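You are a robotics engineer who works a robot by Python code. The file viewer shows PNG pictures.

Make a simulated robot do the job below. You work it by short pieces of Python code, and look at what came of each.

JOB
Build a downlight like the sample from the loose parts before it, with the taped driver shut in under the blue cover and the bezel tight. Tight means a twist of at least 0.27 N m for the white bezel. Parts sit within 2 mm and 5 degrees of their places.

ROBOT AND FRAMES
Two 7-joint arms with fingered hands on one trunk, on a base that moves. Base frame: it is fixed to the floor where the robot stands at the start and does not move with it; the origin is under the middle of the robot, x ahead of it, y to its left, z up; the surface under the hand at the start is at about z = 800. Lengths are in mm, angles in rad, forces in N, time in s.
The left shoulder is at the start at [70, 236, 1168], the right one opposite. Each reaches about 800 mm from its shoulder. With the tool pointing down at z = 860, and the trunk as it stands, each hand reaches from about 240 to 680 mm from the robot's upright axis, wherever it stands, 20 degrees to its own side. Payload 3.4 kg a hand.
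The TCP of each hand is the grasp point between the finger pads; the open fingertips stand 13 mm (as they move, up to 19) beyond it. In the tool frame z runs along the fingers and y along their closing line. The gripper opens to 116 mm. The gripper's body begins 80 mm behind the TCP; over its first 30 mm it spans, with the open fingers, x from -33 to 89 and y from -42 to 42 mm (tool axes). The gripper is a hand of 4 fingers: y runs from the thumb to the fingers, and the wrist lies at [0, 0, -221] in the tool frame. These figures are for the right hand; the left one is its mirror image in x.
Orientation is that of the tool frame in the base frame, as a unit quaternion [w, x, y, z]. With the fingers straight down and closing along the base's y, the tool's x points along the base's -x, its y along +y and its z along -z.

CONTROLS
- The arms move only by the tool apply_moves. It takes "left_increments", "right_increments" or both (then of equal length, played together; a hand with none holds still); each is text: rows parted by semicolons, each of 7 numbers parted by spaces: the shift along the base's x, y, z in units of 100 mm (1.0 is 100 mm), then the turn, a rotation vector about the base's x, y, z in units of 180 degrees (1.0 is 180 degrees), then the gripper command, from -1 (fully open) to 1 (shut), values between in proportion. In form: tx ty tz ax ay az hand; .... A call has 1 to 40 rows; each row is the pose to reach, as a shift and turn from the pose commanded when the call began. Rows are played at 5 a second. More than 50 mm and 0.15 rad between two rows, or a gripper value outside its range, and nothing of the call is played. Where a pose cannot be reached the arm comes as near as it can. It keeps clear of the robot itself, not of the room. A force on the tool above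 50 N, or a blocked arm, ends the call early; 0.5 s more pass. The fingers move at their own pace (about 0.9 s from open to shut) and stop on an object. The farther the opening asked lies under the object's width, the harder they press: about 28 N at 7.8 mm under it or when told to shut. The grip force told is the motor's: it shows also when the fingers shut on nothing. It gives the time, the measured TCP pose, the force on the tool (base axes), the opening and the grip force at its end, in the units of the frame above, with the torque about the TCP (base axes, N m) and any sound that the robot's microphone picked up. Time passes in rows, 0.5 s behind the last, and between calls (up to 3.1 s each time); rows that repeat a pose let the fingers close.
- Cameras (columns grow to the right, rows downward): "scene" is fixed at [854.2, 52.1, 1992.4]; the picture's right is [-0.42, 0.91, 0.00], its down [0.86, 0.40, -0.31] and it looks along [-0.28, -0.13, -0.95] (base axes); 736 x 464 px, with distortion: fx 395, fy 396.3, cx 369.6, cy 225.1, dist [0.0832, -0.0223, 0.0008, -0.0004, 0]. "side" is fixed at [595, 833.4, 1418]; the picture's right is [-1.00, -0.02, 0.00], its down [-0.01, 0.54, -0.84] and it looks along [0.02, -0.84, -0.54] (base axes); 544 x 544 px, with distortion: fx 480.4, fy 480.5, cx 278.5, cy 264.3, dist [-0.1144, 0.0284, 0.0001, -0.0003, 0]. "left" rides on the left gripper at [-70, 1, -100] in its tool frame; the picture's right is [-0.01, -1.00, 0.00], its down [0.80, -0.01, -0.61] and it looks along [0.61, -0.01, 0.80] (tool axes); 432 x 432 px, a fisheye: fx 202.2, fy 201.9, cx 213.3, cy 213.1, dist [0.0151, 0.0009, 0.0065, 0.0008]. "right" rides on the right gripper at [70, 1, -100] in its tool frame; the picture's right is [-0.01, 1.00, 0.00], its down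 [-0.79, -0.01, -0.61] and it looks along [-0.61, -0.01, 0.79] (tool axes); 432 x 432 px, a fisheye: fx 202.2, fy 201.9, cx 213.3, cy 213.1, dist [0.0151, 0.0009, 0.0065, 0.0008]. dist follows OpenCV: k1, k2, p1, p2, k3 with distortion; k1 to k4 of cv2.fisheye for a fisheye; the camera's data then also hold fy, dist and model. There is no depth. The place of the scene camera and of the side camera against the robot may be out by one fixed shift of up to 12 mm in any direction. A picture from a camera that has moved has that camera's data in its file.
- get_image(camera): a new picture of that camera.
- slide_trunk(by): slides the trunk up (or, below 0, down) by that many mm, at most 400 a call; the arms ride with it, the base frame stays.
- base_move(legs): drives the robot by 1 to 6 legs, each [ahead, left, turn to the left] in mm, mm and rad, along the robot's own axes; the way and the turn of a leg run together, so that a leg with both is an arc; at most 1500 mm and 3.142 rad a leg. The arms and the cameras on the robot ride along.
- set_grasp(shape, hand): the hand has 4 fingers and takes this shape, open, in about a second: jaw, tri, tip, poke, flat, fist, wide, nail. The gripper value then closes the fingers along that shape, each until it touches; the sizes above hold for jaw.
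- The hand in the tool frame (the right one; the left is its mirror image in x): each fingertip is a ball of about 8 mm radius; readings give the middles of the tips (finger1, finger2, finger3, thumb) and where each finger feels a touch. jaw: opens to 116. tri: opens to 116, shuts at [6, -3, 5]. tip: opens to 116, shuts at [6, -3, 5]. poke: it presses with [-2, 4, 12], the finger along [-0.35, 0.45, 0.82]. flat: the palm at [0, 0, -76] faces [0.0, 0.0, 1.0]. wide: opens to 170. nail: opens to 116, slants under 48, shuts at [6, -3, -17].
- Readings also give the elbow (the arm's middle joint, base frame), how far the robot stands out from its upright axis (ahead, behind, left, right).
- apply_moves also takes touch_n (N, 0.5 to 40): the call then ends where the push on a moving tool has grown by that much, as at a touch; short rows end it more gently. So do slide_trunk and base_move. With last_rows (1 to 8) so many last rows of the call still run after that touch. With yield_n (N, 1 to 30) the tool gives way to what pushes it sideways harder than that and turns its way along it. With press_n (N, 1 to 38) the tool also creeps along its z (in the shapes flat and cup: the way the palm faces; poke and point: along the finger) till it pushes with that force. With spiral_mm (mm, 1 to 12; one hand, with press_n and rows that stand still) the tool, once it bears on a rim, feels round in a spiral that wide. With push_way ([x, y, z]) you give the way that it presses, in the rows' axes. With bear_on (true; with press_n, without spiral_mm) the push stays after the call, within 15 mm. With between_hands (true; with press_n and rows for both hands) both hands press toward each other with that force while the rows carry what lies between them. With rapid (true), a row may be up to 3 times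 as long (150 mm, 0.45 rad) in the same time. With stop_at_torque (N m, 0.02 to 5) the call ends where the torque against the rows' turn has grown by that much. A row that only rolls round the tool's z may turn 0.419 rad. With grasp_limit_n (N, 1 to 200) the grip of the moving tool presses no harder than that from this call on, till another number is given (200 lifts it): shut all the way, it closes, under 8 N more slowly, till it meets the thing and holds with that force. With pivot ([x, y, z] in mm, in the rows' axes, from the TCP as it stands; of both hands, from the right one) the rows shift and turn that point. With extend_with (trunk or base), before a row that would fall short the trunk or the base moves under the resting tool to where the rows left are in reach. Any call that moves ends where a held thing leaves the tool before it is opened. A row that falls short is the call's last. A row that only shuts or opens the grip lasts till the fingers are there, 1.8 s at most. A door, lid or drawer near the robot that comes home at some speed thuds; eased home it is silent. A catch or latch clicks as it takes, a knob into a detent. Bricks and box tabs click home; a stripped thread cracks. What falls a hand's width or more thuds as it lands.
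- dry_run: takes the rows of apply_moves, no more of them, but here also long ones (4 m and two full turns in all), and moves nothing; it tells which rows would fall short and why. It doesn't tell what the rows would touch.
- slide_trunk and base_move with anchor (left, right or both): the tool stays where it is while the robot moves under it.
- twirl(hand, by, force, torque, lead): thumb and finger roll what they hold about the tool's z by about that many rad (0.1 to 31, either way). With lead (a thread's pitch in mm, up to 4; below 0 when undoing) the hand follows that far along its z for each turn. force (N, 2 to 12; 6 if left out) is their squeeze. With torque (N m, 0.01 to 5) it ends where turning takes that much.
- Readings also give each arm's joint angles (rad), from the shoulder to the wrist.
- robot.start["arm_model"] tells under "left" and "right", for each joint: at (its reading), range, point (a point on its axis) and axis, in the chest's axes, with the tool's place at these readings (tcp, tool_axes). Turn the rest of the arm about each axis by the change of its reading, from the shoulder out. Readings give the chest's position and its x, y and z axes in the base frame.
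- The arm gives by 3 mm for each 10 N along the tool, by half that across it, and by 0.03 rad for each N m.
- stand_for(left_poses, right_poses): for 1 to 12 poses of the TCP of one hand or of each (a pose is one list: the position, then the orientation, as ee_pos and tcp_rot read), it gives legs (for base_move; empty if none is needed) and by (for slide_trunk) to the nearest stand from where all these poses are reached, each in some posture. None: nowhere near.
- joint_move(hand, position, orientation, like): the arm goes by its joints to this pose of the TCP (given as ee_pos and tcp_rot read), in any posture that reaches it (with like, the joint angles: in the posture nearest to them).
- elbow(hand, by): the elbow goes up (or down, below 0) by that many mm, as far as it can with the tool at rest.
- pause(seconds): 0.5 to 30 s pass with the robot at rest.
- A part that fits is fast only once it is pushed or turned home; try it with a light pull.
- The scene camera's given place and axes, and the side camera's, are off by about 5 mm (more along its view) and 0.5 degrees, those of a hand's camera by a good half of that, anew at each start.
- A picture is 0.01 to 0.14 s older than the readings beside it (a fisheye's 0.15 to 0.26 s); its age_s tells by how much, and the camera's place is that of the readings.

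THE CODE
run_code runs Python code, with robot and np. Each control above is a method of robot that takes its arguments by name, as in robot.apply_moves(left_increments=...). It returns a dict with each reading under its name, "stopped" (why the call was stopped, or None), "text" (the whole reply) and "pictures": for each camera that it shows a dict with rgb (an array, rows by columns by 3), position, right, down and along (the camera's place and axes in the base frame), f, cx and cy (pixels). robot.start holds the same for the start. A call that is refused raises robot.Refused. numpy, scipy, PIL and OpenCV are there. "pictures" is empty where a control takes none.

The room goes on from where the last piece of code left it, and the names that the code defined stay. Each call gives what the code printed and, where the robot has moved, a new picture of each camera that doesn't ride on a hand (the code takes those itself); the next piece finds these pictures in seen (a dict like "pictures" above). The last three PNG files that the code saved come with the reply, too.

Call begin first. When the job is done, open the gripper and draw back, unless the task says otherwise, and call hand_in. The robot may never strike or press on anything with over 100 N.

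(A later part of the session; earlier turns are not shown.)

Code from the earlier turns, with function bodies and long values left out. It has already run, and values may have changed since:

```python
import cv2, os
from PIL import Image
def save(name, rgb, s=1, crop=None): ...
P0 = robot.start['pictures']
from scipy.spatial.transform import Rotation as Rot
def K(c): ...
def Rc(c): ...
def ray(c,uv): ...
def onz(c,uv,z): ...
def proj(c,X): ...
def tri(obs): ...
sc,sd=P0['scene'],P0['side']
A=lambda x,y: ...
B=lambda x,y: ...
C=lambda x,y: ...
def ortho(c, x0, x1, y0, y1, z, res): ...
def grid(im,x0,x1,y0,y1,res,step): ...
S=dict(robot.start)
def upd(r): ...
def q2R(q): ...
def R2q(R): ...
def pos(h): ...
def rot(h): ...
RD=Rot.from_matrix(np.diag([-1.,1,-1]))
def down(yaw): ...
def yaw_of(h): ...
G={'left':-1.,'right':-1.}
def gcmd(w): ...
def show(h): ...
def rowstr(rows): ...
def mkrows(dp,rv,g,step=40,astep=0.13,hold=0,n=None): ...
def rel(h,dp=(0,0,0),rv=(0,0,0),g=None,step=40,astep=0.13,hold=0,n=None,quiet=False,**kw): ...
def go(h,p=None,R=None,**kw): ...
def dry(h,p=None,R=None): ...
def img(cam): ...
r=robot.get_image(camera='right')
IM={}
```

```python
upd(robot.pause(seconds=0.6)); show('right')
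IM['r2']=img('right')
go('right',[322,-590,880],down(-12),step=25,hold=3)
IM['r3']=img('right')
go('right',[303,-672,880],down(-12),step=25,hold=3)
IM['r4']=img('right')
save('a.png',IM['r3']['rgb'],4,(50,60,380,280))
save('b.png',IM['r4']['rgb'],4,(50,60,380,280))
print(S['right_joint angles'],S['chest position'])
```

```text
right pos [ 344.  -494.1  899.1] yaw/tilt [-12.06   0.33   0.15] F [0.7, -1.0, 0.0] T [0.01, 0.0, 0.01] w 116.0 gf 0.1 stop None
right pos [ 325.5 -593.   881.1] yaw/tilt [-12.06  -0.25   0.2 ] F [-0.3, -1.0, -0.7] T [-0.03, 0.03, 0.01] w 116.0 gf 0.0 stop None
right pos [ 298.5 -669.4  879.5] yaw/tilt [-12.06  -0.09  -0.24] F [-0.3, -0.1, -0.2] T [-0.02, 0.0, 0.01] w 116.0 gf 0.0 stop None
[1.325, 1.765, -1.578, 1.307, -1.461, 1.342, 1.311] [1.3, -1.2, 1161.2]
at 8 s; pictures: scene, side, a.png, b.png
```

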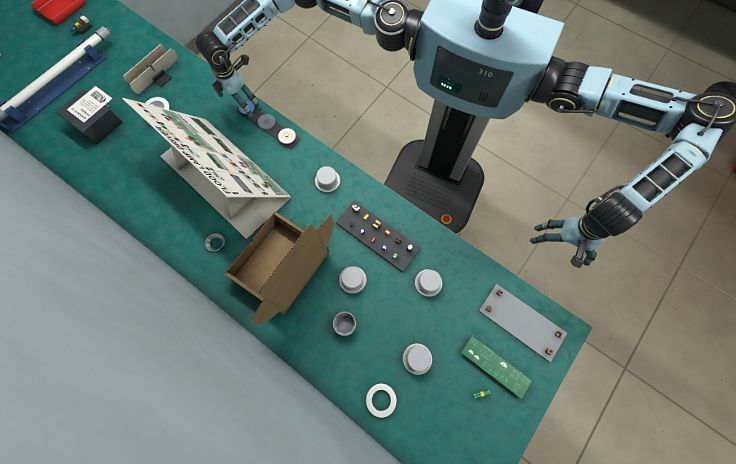

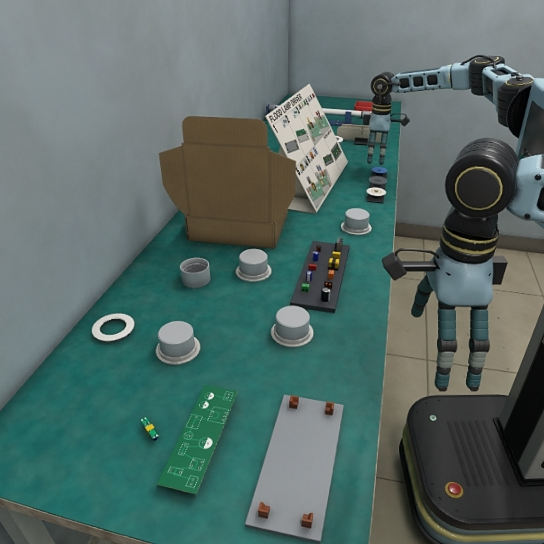

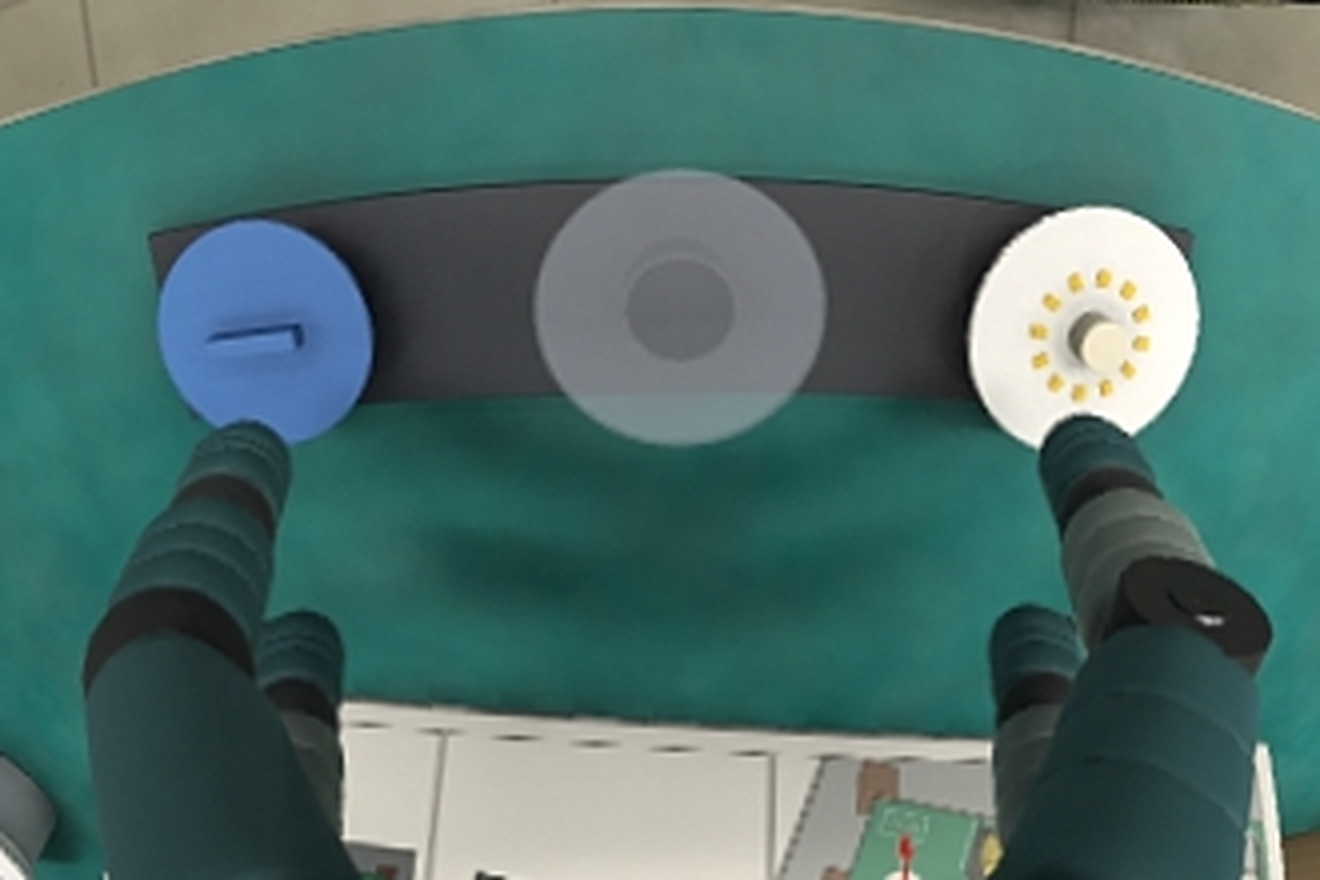

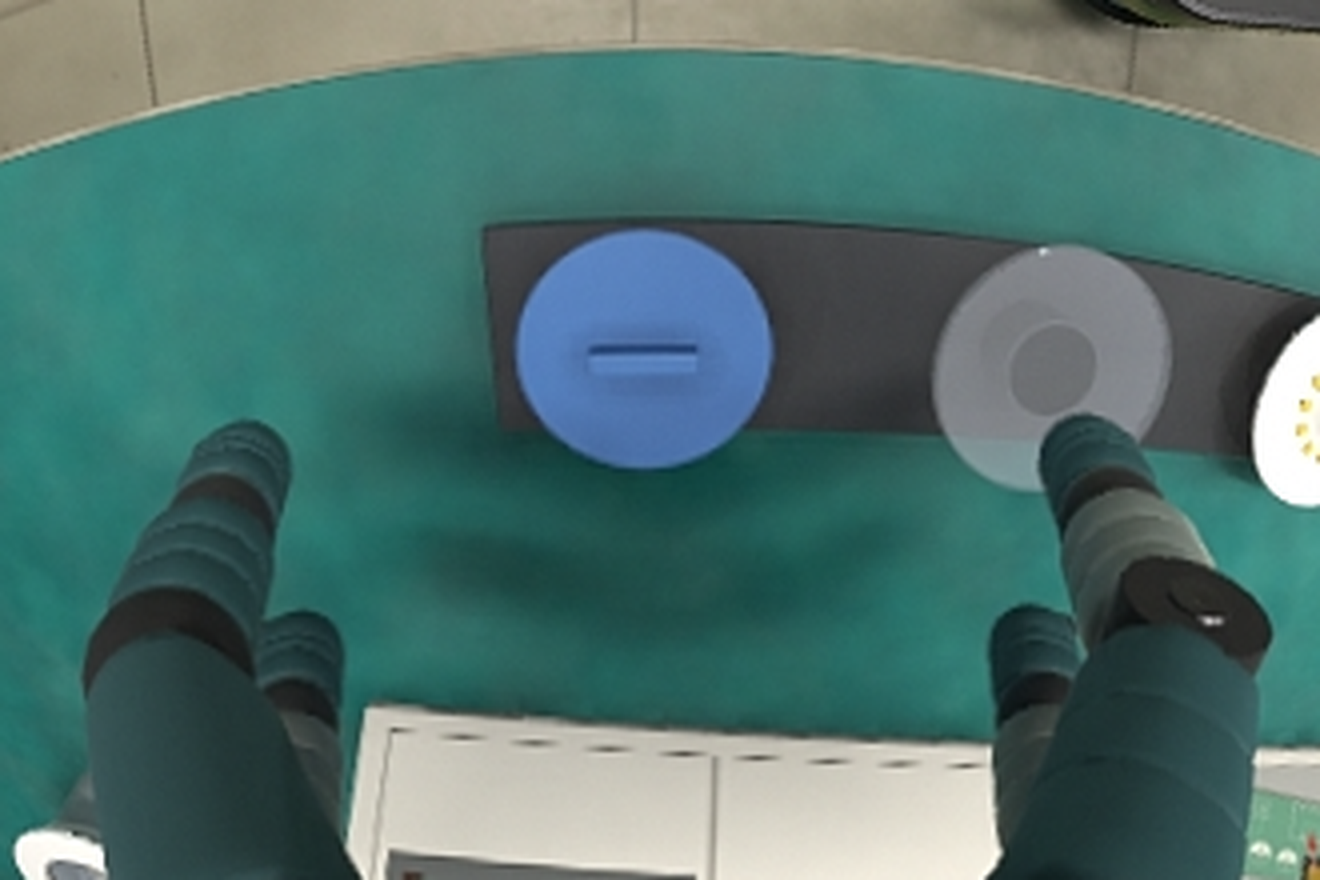

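```python
from scipy.optimize import least_squares
from scipy.ndimage import map_coordinates, gaussian_filter
def circ(p,n=90,a0=0,a1=360):
    t=np.radians(np.linspace(a0,a1,n,endpoint=False)); return np.c_[p[0]+p[3]*np.cos(t),p[1]+p[3]*np.sin(t),np.full(n,p[2])]
def edges(c,p,w=4,n=90,a0=0,a1=360,sign=0,thr=4):
    X=circ(p,n,a0,a1); uv=proj(c,X); q=list(p); q[3]+=0.5; nn=proj(c,circ(q,n,a0,a1))-uv
    tg=proj(c,circ(p,n,a0+0.5,a1+0.5))-uv; no=np.c_[tg[:,1],-tg[:,0]]; no*=np.sign((no*nn).sum(1))[:,None]; no/=np.linalg.norm(no,axis=1,keepdims=True)
    s=np.arange(-w,w+.01,0.1); pts=uv[:,None]+no[:,None]*s[None,:,None]
    im=gaussian_filter(c['rgb'].astype(float),(0.6,0.6,0))
    pr=np.stack([map_coordinates(im[...,k],[pts[...,1],pts[...,0]],order=3) for k in range(3)],-1)
    g=np.gradient(pr,0.1,axis=1)
    m=np.linalg.norm(g,axis=2) if sign==0 else sign*g.sum(2)/1.73
    i=m.argmax(1); ok=(i>1)&(i<len(s)-2)&(m.max(1)>thr)
    return pts[np.arange(n),i][ok]
def fitc(cs,p0,w=(6,3,2),fix={},sign=0,arcs=None,verbose=True,thr=4):
    p=np.array(p0,float)
    for k,v in fix.items(): p[k]=v
    free=[i for i in range(4) if i not in fix]
    for ww in w:
        E=[edges(c,p,ww,sign=sign,thr=thr,**({} if arcs is None or arcs[i] is None else dict(a0=arcs[i][0],a1=arcs[i][1]))) for i,c in enumerate(cs)]
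        D=[ray(c,e) for c,e in zip(cs,E)]
        def res(x,split=False):
            q=p.copy(); q[free]=x; out=[]
            for c,d in zip(cs,D):
                o=np.array(c['position']); t=(q[2]-o[2])/d[:,2]; P=o+d*t[:,None]
                out.append((np.hypot(P[:,0]-q[0],P[:,1]-q[1])-q[3])*c['f']/t)
            return out if split else np.concatenate(out)
        r=least_squares(res,p[free],loss='cauchy',f_scale=0.4); p[free]=r.x
    if verbose: print('fit',p,'med px',[round(float(np.median(np.abs(a))),2) for a in res(r.x,True)],[len(e) for e in E])
    return p
def overlay(name,c,circles=(),pts=(),s=4,crop=None,cols=None):
    a=c['rgb']; x0,y0=0,0
    if crop is not None: x0,y0,x1,y1=crop; a=a[y0:y1,x0:x1]
    im=np.array(Image.fromarray(np.ascontiguousarray(a)).resize((a.shape[1]*s,a.shape[0]*s),Image.LANCZOS))
    cols=cols or [(255,0,0),(0,255,0),(255,255,0),(255,0,255),(0,255,255),(255,128,0)]
    for i,p in enumerate(circles):
        for u in proj(c,circ(p,72)): cv2.circle(im,(int((u[0]-x0+.5)*s),int((u[1]-y0+.5)*s)),1,cols[i%len(cols)],-1)
    for i,X in enumerate(pts):
        u=proj(c,X)[0]; cv2.drawMarker(im,(int((u[0]-x0+.5)*s),int((u[1]-y0+.5)*s)),cols[i%len(cols)],0,10,1)
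    if name: Image.fromarray(im).save(name)
    return im
cs=[IM[k] for k in('r1','r2','r3','r4')]
cover=fitc(cs,[299,-670,825,26]); lens=fitc(cs,[318,-583,825,30]); led=fitc(cs[:3],[336,-495,825,29])
for c in cs:
    fitc([c],cover,fix={2:cover[2]});fitc([c],lens,fix={2:lens[2]})
overlay('a.png',IM['r3'],[cover,lens,led],crop=(50,60,380,280))
```

```text
fit [ 299.4  -670.04  826.63   20.27] med px [0.74, 0.57, 0.74, 0.59] [35, 42, 35, 27]
fit [ 324.17 -584.43  817.42   31.39] med px [0.66, 0.92, 0.94, 0.64] [22, 30, 11, 29]
fit [ 334.78 -496.23  823.58   27.08] med px [0.96, 0.92, 1.08] [43, 27, 40]
fit [ 294.52 -670.75  826.63   13.78] med px [0.46] [59]
fit [ 324.05 -585.29  817.42   31.65] med px [0.55] [20]
fit [ 301.18 -670.58  826.63   18.65] med px [0.48] [39]
fit [ 326.22 -582.06  817.42   33.05] med px [0.58] [31]
fit [ 301.22 -669.02  826.63   20.47] med px [0.47] [38]
fit [ 321.41 -583.18  817.42   29.44] med px [0.56] [15]
fit [ 302.46 -669.99  826.63   21.07] med px [0.47] [32]
fit [ 324.32 -584.54  817.42   31.17] med px [0.77] [29]
at 8 s; pictures: a.png
```

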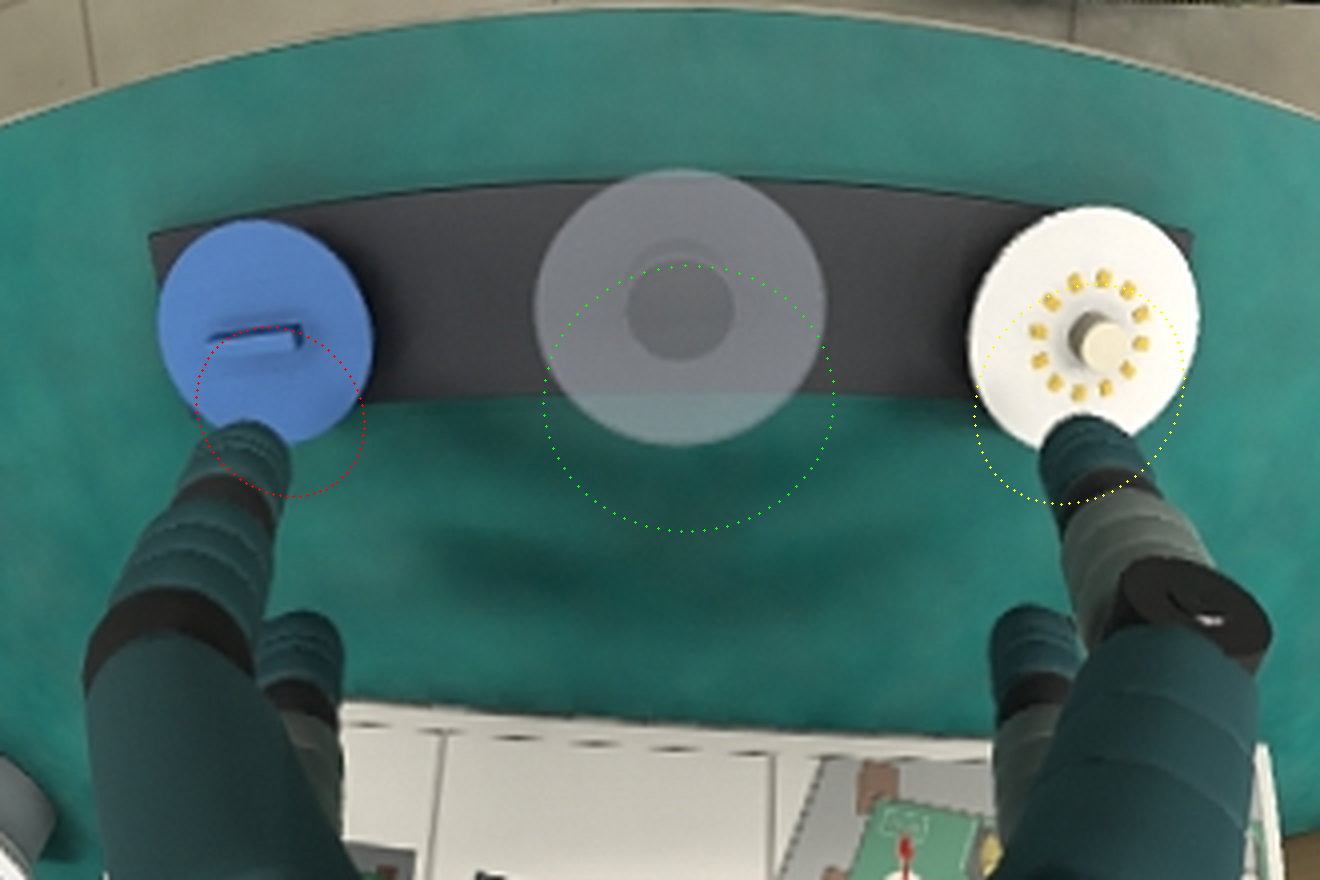

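```python
U=lambda x,y,s,x0=0,y0=0:(x0+(x+.5)/s-.5,y0+(y+.5)/s-.5)
a,e=tri([(IM['r1'],U(272,314,2.5)),(IM['r2'],U(157,452,3)),(IM['r3'],U(266,331,4,50,60)),(IM['r4'],U(645,349,4,50,60))]);print(a,e)
b,e=tri([(IM['r1'],U(415,297,2.5)),(IM['r2'],U(355,419,3)),(IM['r3'],U(680,308,4,50,60)),(IM['r4'],U(1052,368,4,50,60))]);print(b,e)
c_,e=tri([(IM['r1'],U(580,292,2.5)),(IM['r2'],U(632,399,3)),(IM['r3'],U(1084,330,4,50,60))]);print(c_,e)
cover=fitc(cs,[*a,26]); lens=fitc(cs,[*b,30]); led=fitc(cs[:3],[*c_,29])
for c in cs:
    fitc([c],cover,fix={2:cover[2]});fitc([c],lens,fix={2:lens[2]})
overlay('a.png',IM['r3'],[cover,lens,led],crop=(50,60,380,280))
print('knob top',tri([(IM['r2'],U(631,407,3)),(IM['r3'],U(1105,347,4,50,60)),(IM['r1'],U(581,294,2.5))]))
print('fin',tri([(IM['r4'],U(590,364,4,50,60)),(IM['r3'],U(208,348,4,50,60)),(IM['r2'],U(129,461,3))]),tri([(IM['r4'],U(698,364,4,50,60)),(IM['r3'],U(294,341,4,50,60)),(IM['r2'],U(165,458,3))]))
```

```text
[ 283.52 -670.11  816.94] [array([ 0.5, -0.3]), array([-0.5, -0.5]), array([0.1, 1.1]), array([-0.5,  0. ])]
[ 302.55 -581.72  817.64] [array([ 0.6, -0. ]), array([-0.9, -0.5]), array([0.3, 0.8]), array([-0.4, -0.2])]
[ 321.58 -493.1   816.25] [array([0.2, 0. ]), array([-0.2, -0.8]), array([-0.1,  0.6])]
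fit [ 283.43 -669.98  821.14   25.99] med px [0.11, 0.63, 0.7, 0.1] [90, 90, 85, 90]
fit [ 302.17 -582.04  822.02   29.04] med px [0.09, 0.98, 0.32, 0.31] [90, 90, 90, 88]
fit [ 321.14 -493.97  821.     29.28] med px [0.09, 0.98, 0.31] [90, 90, 86]
fit [ 283.3  -670.1   821.14   25.93] med px [0.1] [90]
fit [ 302.2  -582.24  822.02   28.99] med px [0.09] [90]
fit [ 284.48 -670.25  821.14   26.07] med px [0.11] [90]
fit [ 303.47 -582.54  822.02   29.3 ] med px [0.23] [86]
fit [ 282.6  -669.52  821.14   25.94] med px [0.11] [86]
fit [ 301.82 -581.86  822.02   29.01] med px [0.1] [90]
fit [ 283.45 -669.99  821.14   25.98] med px [0.09] [90]
fit [ 302.5  -581.9   822.02   29.27] med px [0.33] [87]
knob top (array([ 321.17, -493.32,  827.16]), [array([-0.4, -0.8]), array([0. , 0.1]), array([0.2, 0.4])])
fin (array([ 281.39, -680.84,  823.1 ]), [array([-0.4, -0.9]), array([1.1, 0.7]), array([-0.5,  0.1])]) (array([ 286.49, -659.81,  824.33]), [array([-0.4, -0. ]), array([0.9, 1. ]), array([-0.5, -0.8])])
at 8 s; pictures: a.png
```

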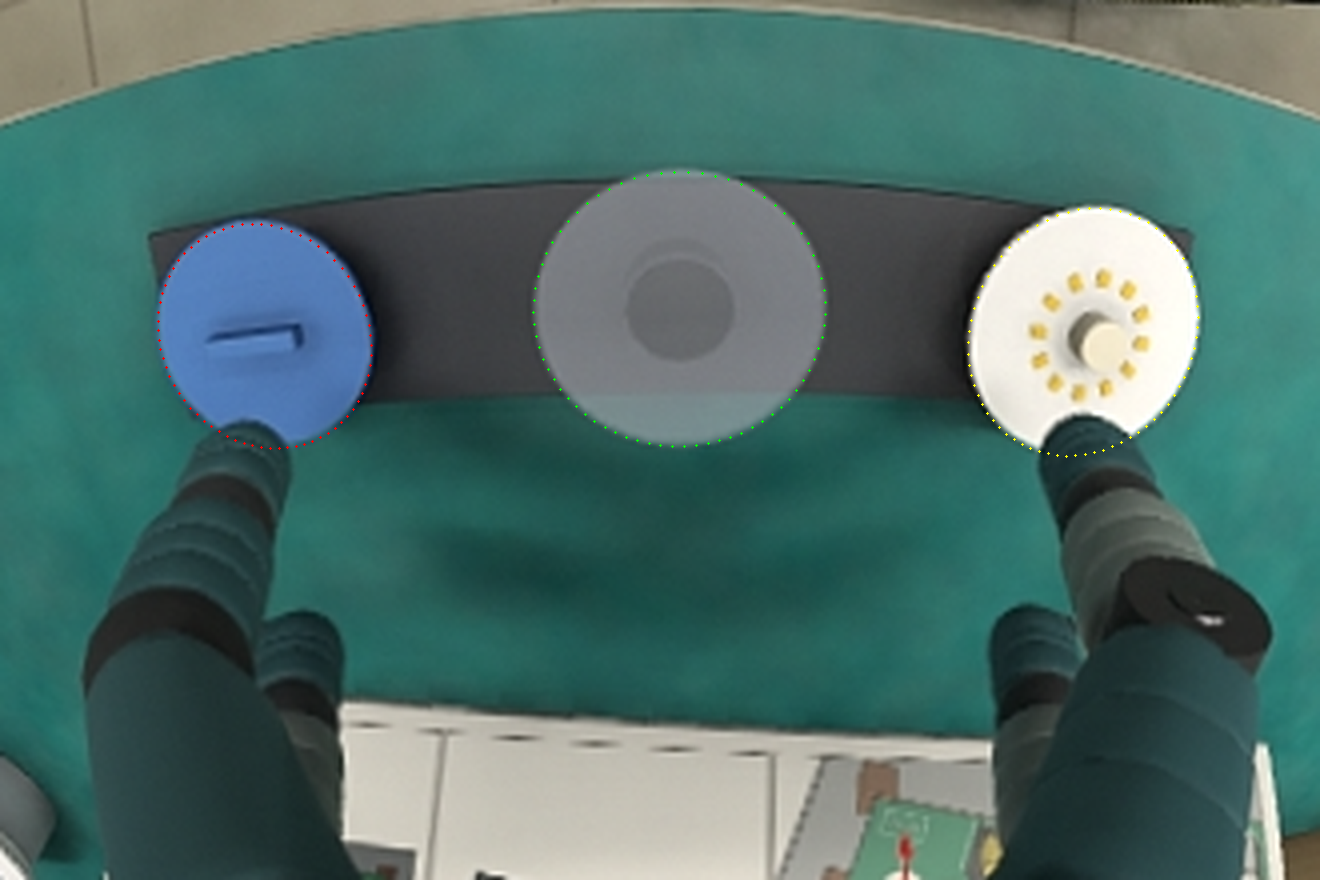

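```python
def snap(h):
    r=robot.get_image(camera=h); c=dict(r['pictures'][h]); c['tp']=pos(h).copy(); c['tR']=rot(h); c['h']=h
    c['raw']={k:np.array(c[k],float) for k in('position','right','down','along')}
    return applycal(c)
CAL={'left':np.zeros(6),'right':np.zeros(6)}
def applycal(c,x=None):
    x=CAL[c['h']] if x is None else x
    d=dict(c); raw=c['raw']; M=np.array([raw['right'],raw['down'],raw['along']]).T  # cam->base
    d['position']=raw['position']+M@x[:3]
    M2=M@Rot.from_rotvec(x[3:]).as_matrix()
    d['right'],d['down'],d['along']=M2[:,0],M2[:,1],M2[:,2]
    return d
CR=[]
for p,yw in [([300,-590,900],-12),([300,-570,890],-55),([300,-540,900],-90),([305,-600,900],-90),([310,-560,930],-12),([300,-560,890],35),([300,-560,890],80),([300,-600,910],80),([290,-580,890],125),([280,-580,890],168),([300,-540,940],168),([290,-600,880],205)]:
    go('right',p,down(yw),step=25,astep=0.14,hold=3)
    CR.append(snap('right'))
print(S['right_joint angles'])
c=CR[0]; print(c['tR'].inv().apply(c['position']-c['tp']), c['tR'].inv().apply(Rc(c)))
c=CR[5]; print(c['tR'].inv().apply(c['position']-c['tp']), c['tR'].inv().apply(Rc(c)))
ims=[overlay(None,c,[cover,lens,led],s=1) for c in CR]
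save('a.png',np.vstack([np.hstack(ims[i*4:i*4+4]) for i in range(3)]))
```

```text
right pos [ 301.6 -592.8  900.1] yaw/tilt [-12.06   0.11   0.01] F [0.8, 0.9, 0.7] T [0.0, -0.01, -0.01] w 116.0 gf 0.1 stop None
right pos [ 299.8 -568.2  891. ] yaw/tilt [-54.77   0.2    0.11] F [0.2, 0.0, -0.2] T [0.01, 0.02, -0.01] w 116.0 gf 0.0 stop None
right pos [ 299.2 -540.1  899.1] yaw/tilt [-90.08   0.    -0.16] F [0.5, 0.8, 0.0] T [0.01, 0.02, 0.0] w 116.0 gf 0.0 stop None
right pos [ 305.2 -598.8  899.7] yaw/tilt [-90.    -0.32   0.16] F [-0.2, 0.4, -0.5] T [-0.03, 0.0, 0.01] w 116.0 gf 0.0 stop None
right pos [ 310.3 -561.3  930.2] yaw/tilt [-11.82   0.    -0.  ] F [-1.0, -0.7, 0.1] T [0.06, 0.01, 0.02] w 116.0 gf 0.0 stop None
right pos [ 299.9 -561.   887.9] yaw/tilt [35.17  0.03  0.11] F [-0.5, 0.8, 0.0] T [0.02, -0.01, -0.01] w 116.0 gf 0.0 stop None
right pos [ 299.8 -558.7  891.3] yaw/tilt [79.77  0.15  0.18] F [0.0, 0.4, 0.2] T [0.0, 0.0, 0.01] w 116.0 gf 0.1 stop None
right pos [ 299.2 -599.9  910.3] yaw/tilt [79.7  -0.48 -0.04] F [-0.7, 0.3, -0.2] T [-0.03, -0.04, 0.04] w 116.0 gf 0.1 stop None
right pos [ 290.1 -580.2  890.7] yaw/tilt [125.08   0.26   0.  ] F [-0.2, 0.4, 1.4] T [-0.02, 0.02, -0.04] w 116.0 gf 0.1 stop None
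right pos [ 280.6 -579.8  889.7] yaw/tilt [168.41  -0.15   0.33] F [0.4, -0.2, 0.3] T [0.0, 0.01, 0.01] w 116.0 gf 0.0 stop None
right pos [ 302.1 -540.8  938.9] yaw/tilt [167.6   -0.19  -0.37] F [0.6, 0.3, 0.0] T [0.01, -0.02, 0.02] w 116.0 gf 0.1 stop None
right pos [ 288.7 -597.8  880.6] yaw/tilt [-154.71    0.3     0.29] F [-0.4, -0.1, 1.0] T [0.03, 0.0, -0.01] w 116.0 gf 0.1 stop None
[0.627, 1.972, -1.127, 1.688, -1.264, 1.101, -2.293]
[ 68.73   1.49 -99.76] [[-0.01  1.   -0.  ]
 [-0.8  -0.01 -0.61]
 [-0.61 -0.    0.8 ]]
[ 70.46   1.31 -99.74] [[-0.01  1.   -0.  ]
 [-0.79 -0.01 -0.61]
 [-0.61 -0.01  0.79]]
at 31 s; pictures: scene, side, a.png
```

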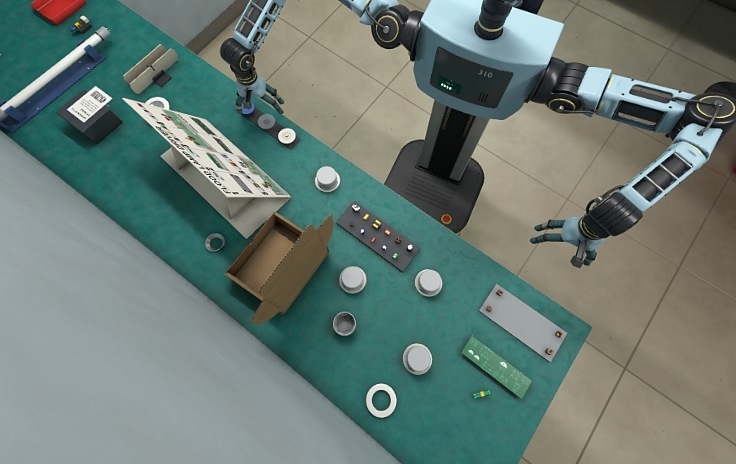

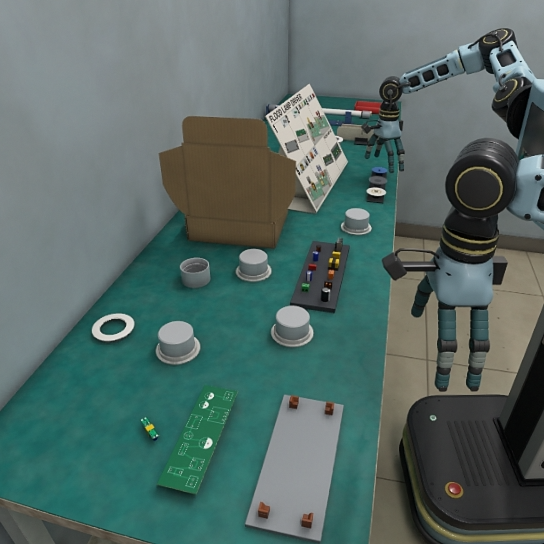

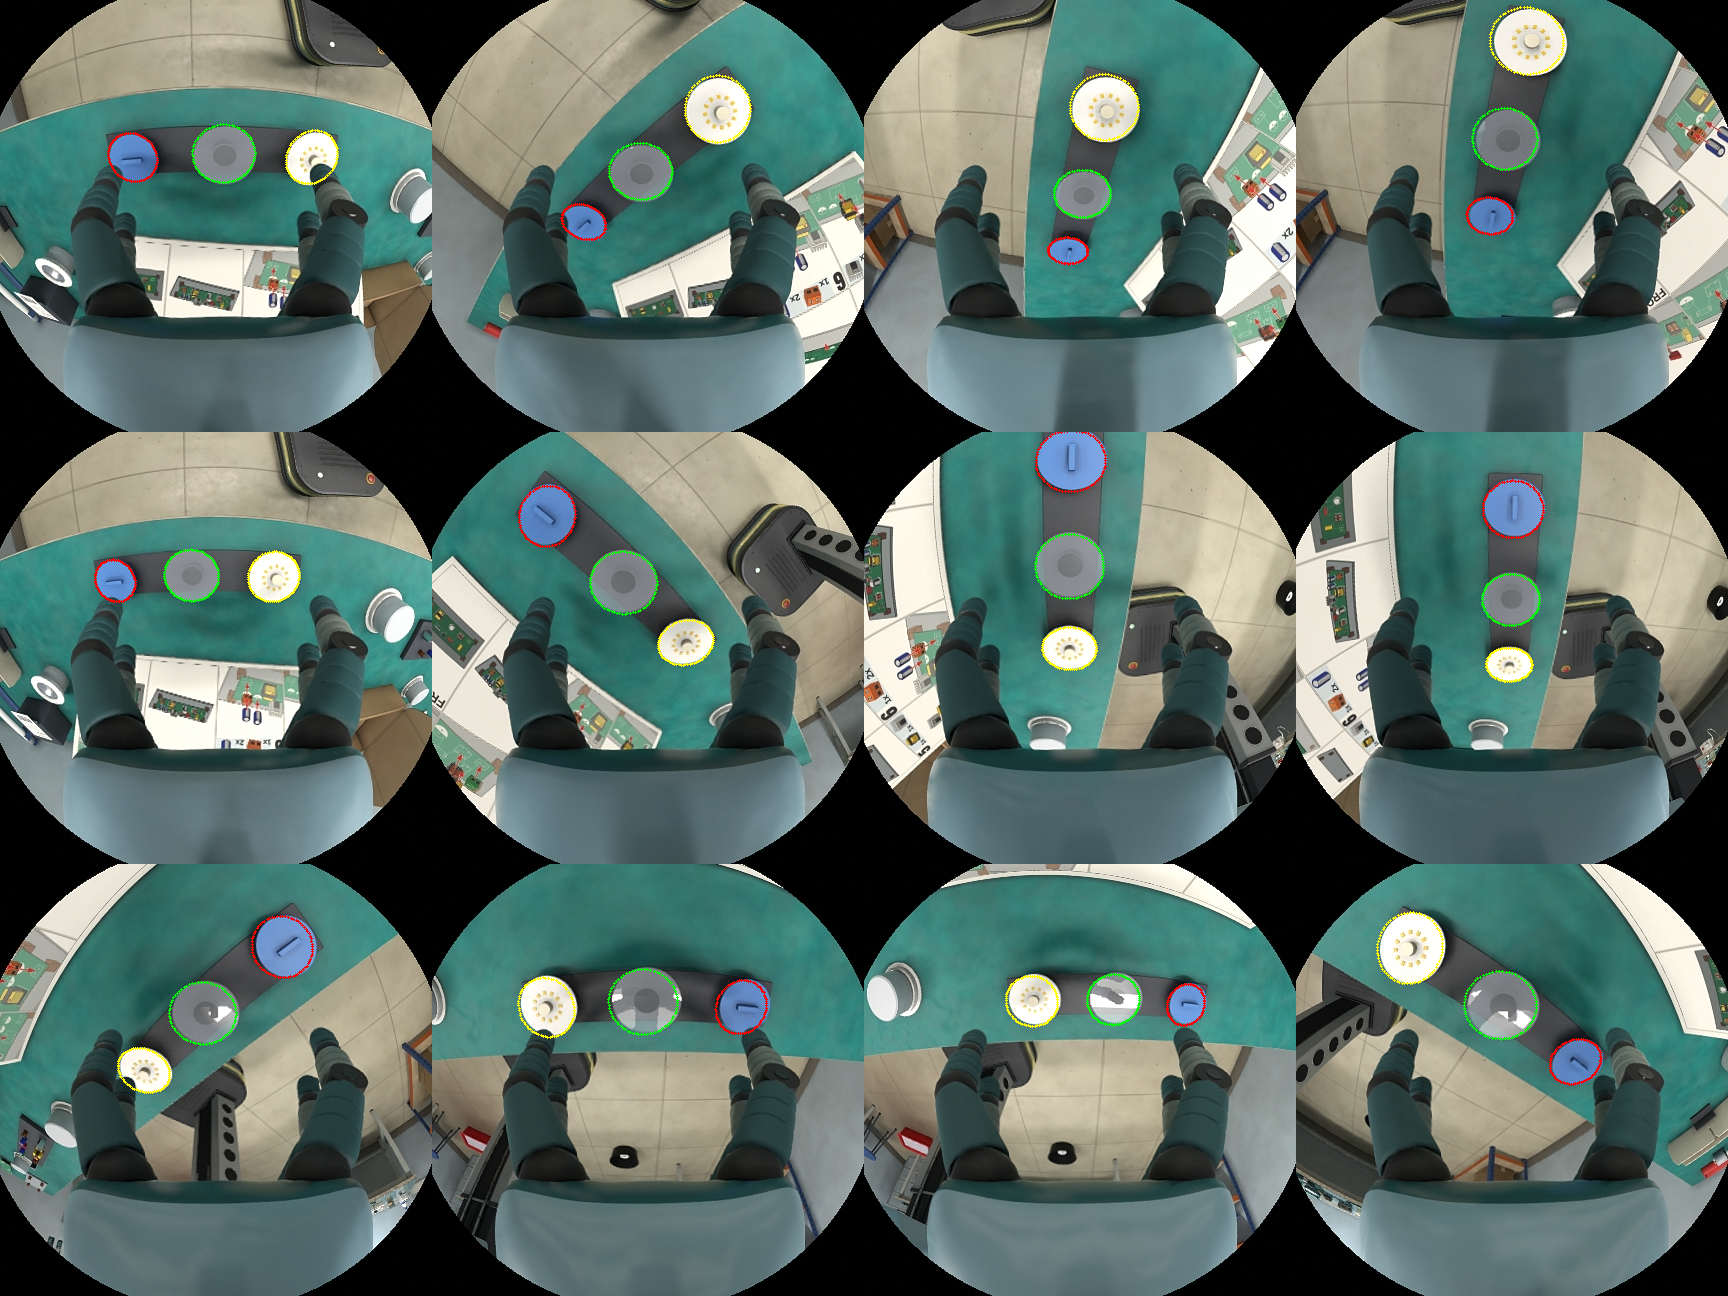

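```python
for c in CR: 
    M=Rot.from_matrix(np.array([c['raw'][k] for k in('right','down','along')]).T)
    print(c['tR'].inv().apply(c['position']-c['tp']), np.degrees((c['tR'].inv()*M).as_rotvec()))
def bundle(cs,circs,h,sig=(0.5,0.002),prior=(3,0.006),iters=(5,3,2)):
    n=len(cs); m=len(circs)
    x=np.r_[CAL[h],np.ravel(circs),np.zeros(6*n)]
    def cam(x,i):
        return applycal(cs[i],x[:6]+x[6+4*m+6*i:12+4*m+6*i])
    for w in iters:
        E=[[edges(cam(x,i),x[6+4*j:10+4*j],w,n=48,thr=8) for j in range(m)] for i in range(n)]
        Dc=[[ (ray(cs[i],e)@np.linalg.inv(Rc(cs[i])) if len(e) else np.zeros((0,3))) for e in E[i]] for i in range(n)]
        def res(x):
            out=[]
            for i in range(n):
                c=cam(x,i); o=c['position']; R=Rc(c)
                for j in range(m):
                    q=x[6+4*j:10+4*j]; d=Dc[i][j]@R; t=(q[2]-o[2])/d[:,2]; P=o+d*t[:,None]
                    r=(np.hypot(P[:,0]-q[0],P[:,1]-q[1])-q[3])*c['f']/t/0.4
                    out.append(np.sign(r)*np.sqrt(np.log1p(r*r))*0.6)
            d=x[6+4*m:].reshape(n,6)
            out+= [d[:,:3].ravel()/sig[0],d[:,3:].ravel()/sig[1],x[:3]/prior[0],x[3:6]/prior[1]]
            return np.concatenate(out)
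        r=least_squares(res,x,x_scale=np.r_[[1]*3,[.005]*3,[1]*(4*m),([1]*3+[.005]*3)*n],max_nfev=25); x=r.x
    cov=np.linalg.inv(r.jac.T@r.jac); sd=np.sqrt(np.diag(cov))
    print('cal',x[:3],np.degrees(x[3:6]),'sd',sd[:3],np.degrees(sd[3:6])); print(x[6:6+4*m].reshape(m,4)); print(sd[6:6+4*m].reshape(m,4))
    d=x[6+4*m:].reshape(n,6); print('per-view rms',d[:,:3].std(0),np.degrees(d[:,3:].std(0)))
    return x[:6],x[6:6+4*m].reshape(m,4),d
for k in('r1','r2','r3','r4'):
    c=IM[k]; c['h']='right'; c['raw']={k:np.array(c[k],float) for k in('position','right','down','along')}
cal,cc,dd=bundle(CR+cs,[cover,lens,led],'right')
```

```text
[ 68.73   1.49 -99.76] [-29.08 -29.29  87.02]
[ 69.11  -0.47 -99.35] [-29.17 -29.47  86.8 ]
[ 70.22  -0.4  -99.2 ] [-29.19 -29.65  87.02]
[ 69.48   1.56 -99.5 ] [-29.16 -29.45  86.93]
[ 69.82   2.65 -99.3 ] [-29.07 -29.43  86.93]
[ 70.46   1.31 -99.74] [-29.13 -29.44  87.17]
[ 69.23   0.78 -99.68] [-29.15 -29.46  87.12]
[ 69.16   0.41 -98.76] [-29.29 -29.47  87.07]
[ 68.5    1.11 -99.38] [-29.16 -29.41  86.94]
[ 70.3    1.02 -99.31] [-29.07 -29.34  87.15]
[ 68.21   0.9  -97.78] [-29.22 -29.48  86.97]
[ 68.33  -0.22 -99.38] [-29.14 -29.31  86.89]
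cal [-1.42  0.9   0.26] [ 0.13 -0.07  0.02] sd [0.29 1.83 2.38] [0.07 0.12 0.15]
[[ 283.57 -671.46  821.35   25.95]
 [ 302.67 -583.63  822.82   28.97]
 [ 321.65 -495.77  821.58   29.13]]
[[0.36 0.35 3.04 0.09]
 [0.17 0.17 3.04 0.09]
 [0.31 0.29 3.04 0.09]]
per-view rms [0.31 0.42 0.33] [0.07 0.06 0.05]
at 31 s; pictures: none, as the robot has not moved
```

```python
CAL['right']=cal.copy(); cover,lens,led=cc
go('right',[300,-540,1000],down(80),step=25,astep=0.14)
go('right',[300,-480,1050],down(-12),step=25,astep=0.14)
print(onz(sc,(190,50),0),onz(sc,(250,3),0))
go('left',[260,480,1000],down(80),astep=0.14)
go('left',[260,480,1000],down(150),astep=0.14)
dry('left',[260,480,680],down(150))
print(S['left_joint angles'])
```

```text
right pos [ 299.4 -541.4 1000.2] yaw/tilt [79.86  0.23  0.1 ] F [-0.2, 0.7, -0.4] T [0.03, 0.02, 0.03] w 116.0 gf 0.0 stop None
right pos [ 299.6 -480.6 1049.8] yaw/tilt [-12.17  -0.1   -0.13] F [0.2, -0.4, -0.4] T [-0.02, -0.03, -0.03] w 116.0 gf 0.1 stop None
[ -289.28 -1677.76     0.  ] [ -757.18 -1534.59     0.  ]
left pos [258.3 481.2 999.6] yaw/tilt [80.02  0.16  0.01] F [-0.4, 0.8, 0.1] T [-0.03, -0.01, 0.03] w 116.0 gf 0.0 stop None
left pos [ 261.3  480.2 1000. ] yaw/tilt [150.09   0.02   0.36] F [0.2, 0.2, 0.0] T [-0.01, 0.0, -0.01] w 116.0 gf 0.1 stop None
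every row is in reach
left fingertips at the last pose, as now bent (base frame): [[210.0, 431.0, 675.0], [243.0, 412.0, 675.0], [309.0, 527.0, 675.0], [276.0, 546.0, 675.0]]
[-0.946, 1.065, 1.361, 2.197, -1.616, 2.023, 1.19]
at 43 s; pictures: scene, side
```

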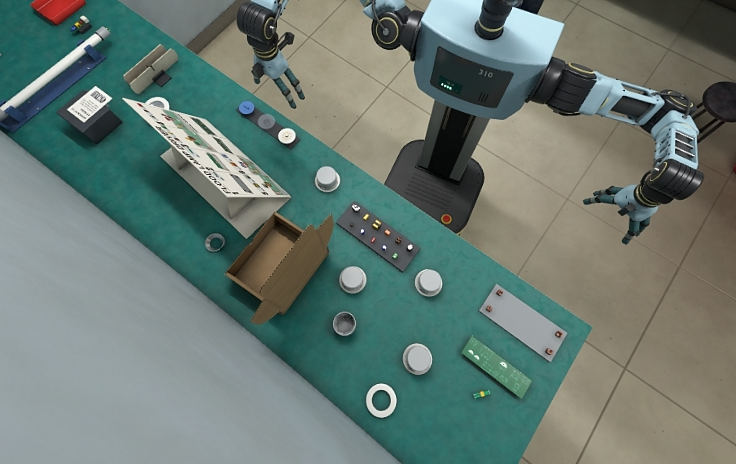

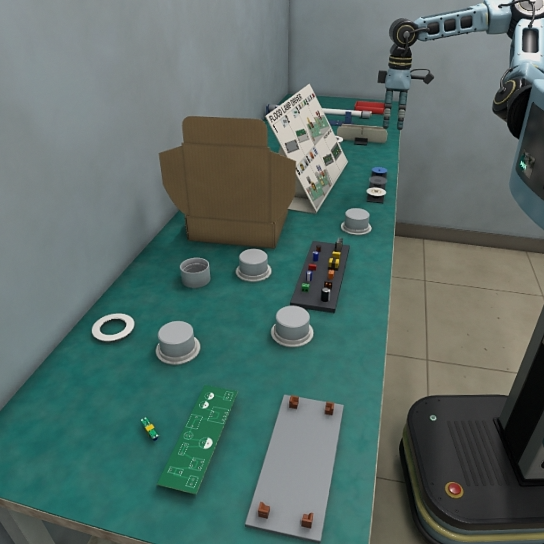

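```python
go('left',[270,450,680],down(130),hold=2)
c=snap('left'); IM['under']=c
save('a.png',c['rgb'],3)
print(S['left_joint angles'],S['chest position'],S['left_elbow'])
```

```text
left pos [266.4 448.6 681.9] yaw/tilt [129.95  -0.1    0.21] F [0.6, -0.7, 1.3] T [-0.02, -0.01, 0.02] w 116.0 gf 0.1 stop None
[-0.719, 0.895, 0.26, 1.89, -2.255, 1.251, 0.796] [0.7, -0.4, 1158.8] [-18.3, 453.0, 1016.9]
at 45 s; pictures: scene, side, a.png
```

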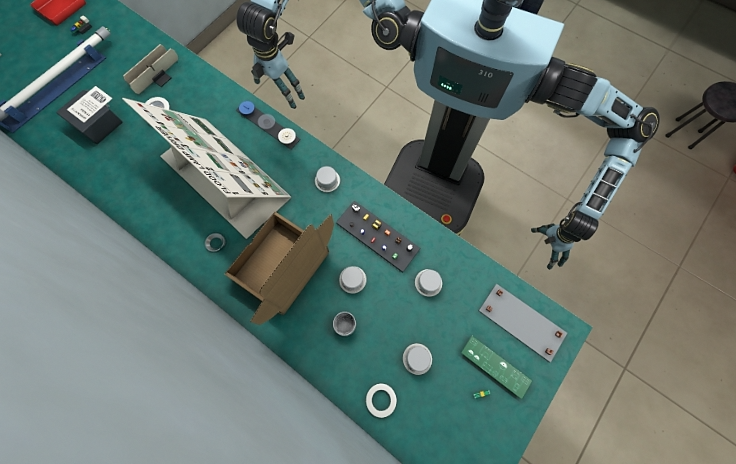

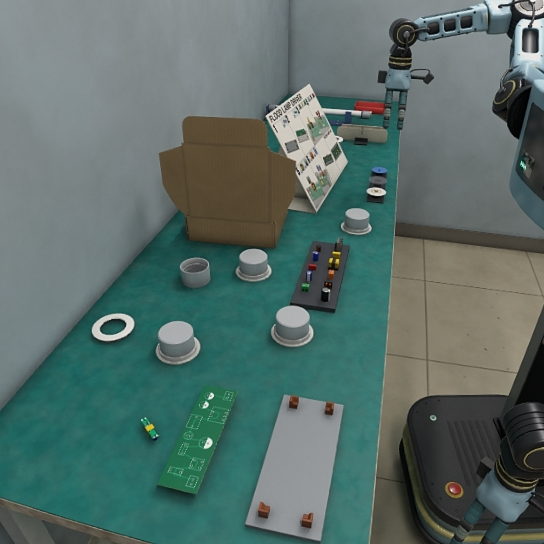

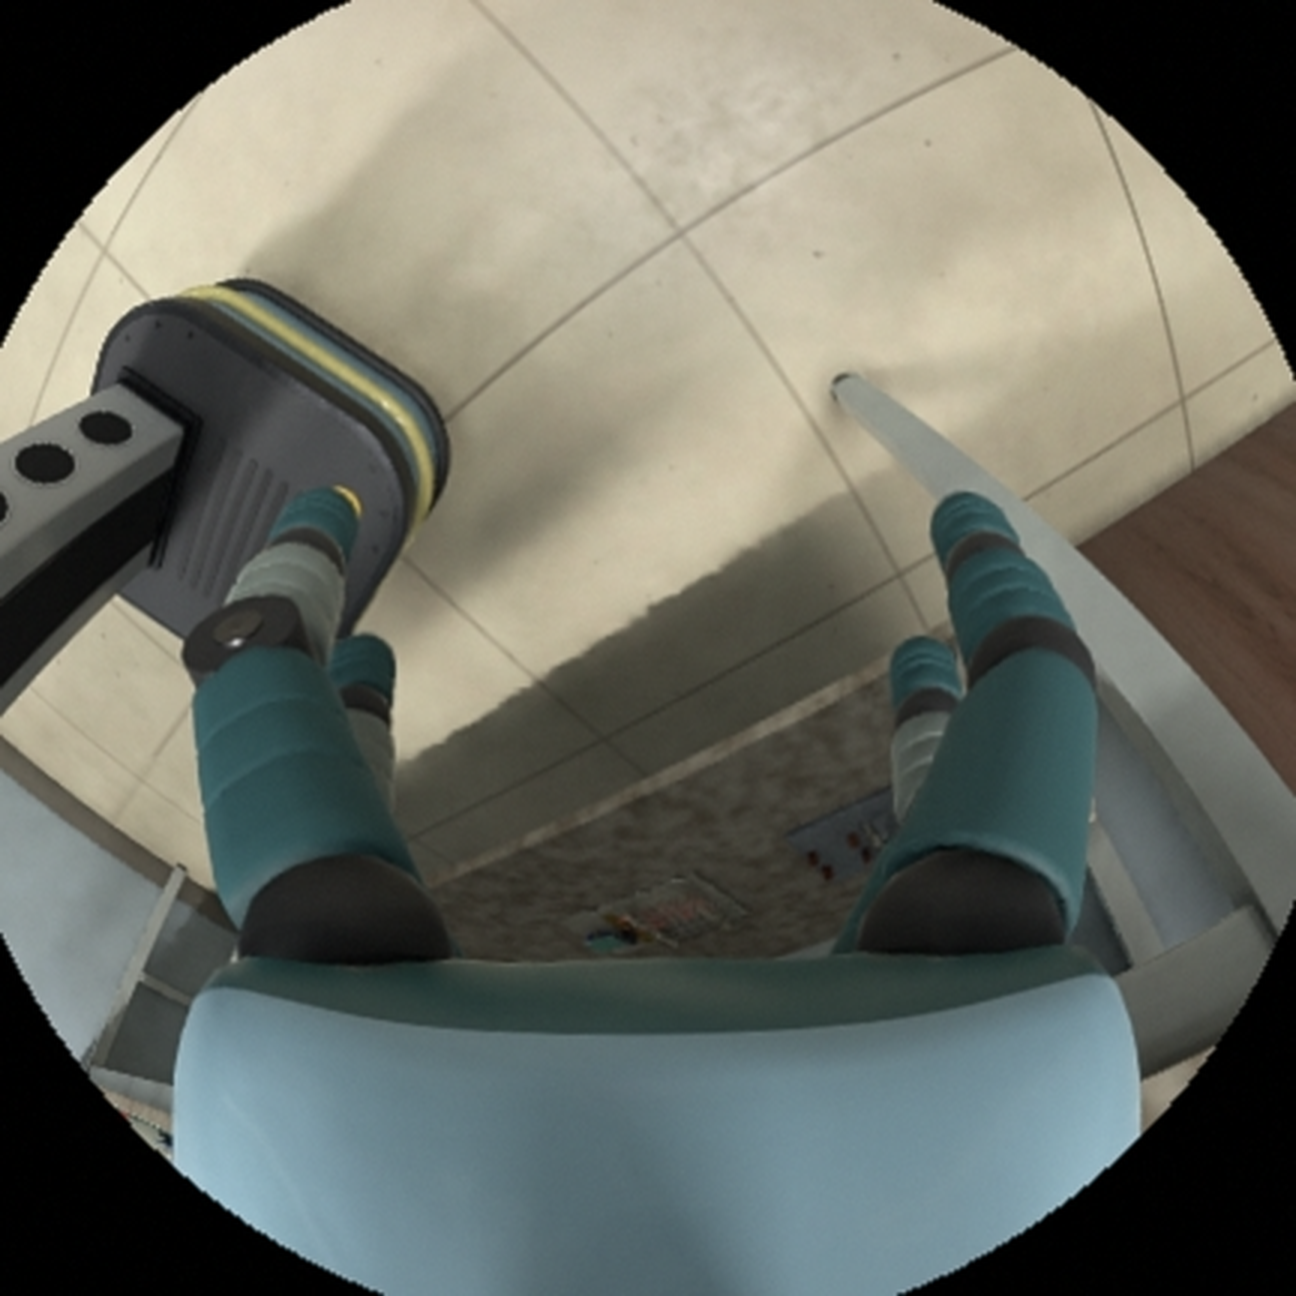

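```python
go('left',[270,420,1050],down(130))
go('left',[340,330,1080],down(170),hold=1)
go('right',[330,-330,1080],down(0),hold=1)
TH=np.radians(-12.1); uu=np.array([np.cos(TH),np.sin(TH)]); vv=np.array([-np.sin(TH),np.cos(TH)])
def W(u,v,z=None):
    p=u*uu+v*vv
    return p if z is None else np.r_[p,z]
def UV(p): return np.array([np.dot(p[:2],uu),np.dot(p[:2],vv)])
def basepose(): return np.array(S['robot x, y, heading'],float)
def drive(u,v,heading=None,**kw):
    b=basepose(); hd=TH if heading is None else heading
    legs=[]
    if abs(hd-b[2])>0.02: legs.append([0,0,float(hd-b[2])]); b[2]=hd
    d=W(u,v)-b[:2]; c,s=np.cos(b[2]),np.sin(b[2])
    legs.append([float(c*d[0]+s*d[1]),float(-s*d[0]+c*d[1]),0])
    r=upd(robot.base_move(legs=legs,**kw)); print('base',basepose(),UV(basepose()),r['stopped'],'stands out',S['stands out']); return r
r=drive(60,-560)
print(r['text'])
```

```text
left pos [ 273.4  420.3 1047.4] yaw/tilt [129.95   0.26  -0.01] F [0.6, 0.0, -0.2] T [0.05, -0.01, 0.03] w 116.0 gf 0.1 stop None
left pos [ 338.7  328.  1082.4] yaw/tilt [169.9   -0.2   -0.36] F [-0.2, 0.6, -0.2] T [0.0, -0.04, 0.0] w 116.0 gf 0.0 stop None
right pos [ 329.7 -329.  1079.3] yaw/tilt [ 0.34  0.23 -0.12] F [0.1, -0.2, 0.5] T [0.01, 0.01, 0.02] w 116.0 gf 0.2 stop None
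base [ -56.2  -561.     -0.21] [  62.64 -560.32] None stands out [389.0, 263.0, 571.0, 514.0]
clock: 56.0
left_ee_pos: [343.2, -308.8, 1081.8]
left_tcp_rot: [0.002, 0.982, -0.19, 0.002]
left_wrist_force: [-0.4, -0.7, 0.2]
left_wrist_torque: [0.01, 0.03, -0.02]
left_gripper_width: 116.0
left_grasp_force: 0.2
left_shape: jaw
left_fingertips: [[-19.3, 67.0, 5.7], [19.1, 66.3, 5.6], [19.4, -66.5, 5.0], [-18.6, -65.8, 5.1]]
left_joint angles: [-0.929, 1.66, 1.41, 2.19, -1.234, 1.915, 2.157]
left_elbow: [158.0, -91.6, 1188.8]
right_ee_pos: [200.6, -951.0, 1079.0]
right_tcp_rot: [-0.002, 0.101, 0.995, 0.0]
right_wrist_force: [0.7, 0.4, 0.1]
right_wrist_torque: [-0.01, -0.02, 0.01]
right_gripper_width: 116.0
right_grasp_force: 0.1
right_shape: jaw
right_fingertips: [[19.4, 66.1, 5.4], [-18.6, 66.5, 4.8], [-19.4, -65.2, 5.3], [18.8, -66.8, 4.2]]
right_joint angles: [0.265, 2.318, -0.047, 2.224, -0.829, 1.354, 2.012]
right_elbow: [-97.0, -1002.2, 1347.9]
trunk travel left (down, up): [-669.0, 271.0]
robot x, y, heading: [-56.2, -561.0, -0.211]
stands out: [389.0, 263.0, 571.0, 514.0]
chest position: [-54.2, -564.2, 1161.5]
chest axes: [[0.979, -0.2037, -0.0015], [0.2037, 0.979, 0.0004], [0.0013, -0.0007, 1.0]]
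at 56 s; pictures: scene, side
```

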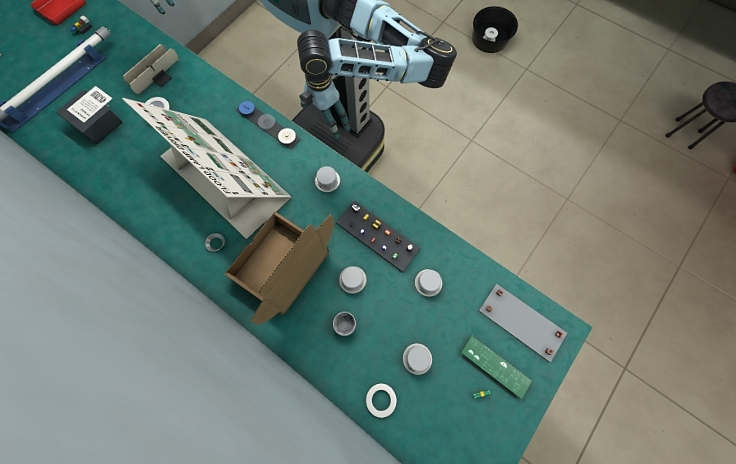

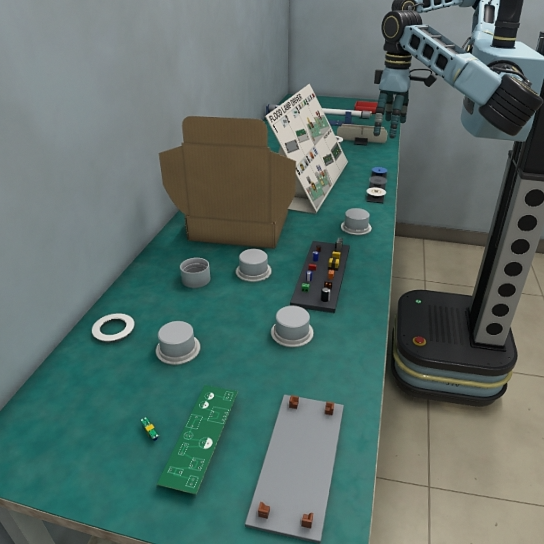

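```python
go('right',[330,-930,1000],down(-12),hold=2)
s1=snap('right')
print(tri([(s1,proj(s1,[415,-924,845])[0]),(IM['r1'],U(122,570,2.5))]))
save('a.png',s1['rgb'],3)
```

```text
right pos [ 330.3 -926.6 1003.6] yaw/tilt [-11.82   0.13  -0.1 ] F [1.1, -0.4, -0.1] T [-0.02, 0.0, 0.02] w 116.0 gf 0.0 stop None
(array([ 422.17, -924.31,  836.73]), [array([0.3, 1.2]), array([-0.2, -0.9])])
at 58 s; pictures: scene, side, a.png
```

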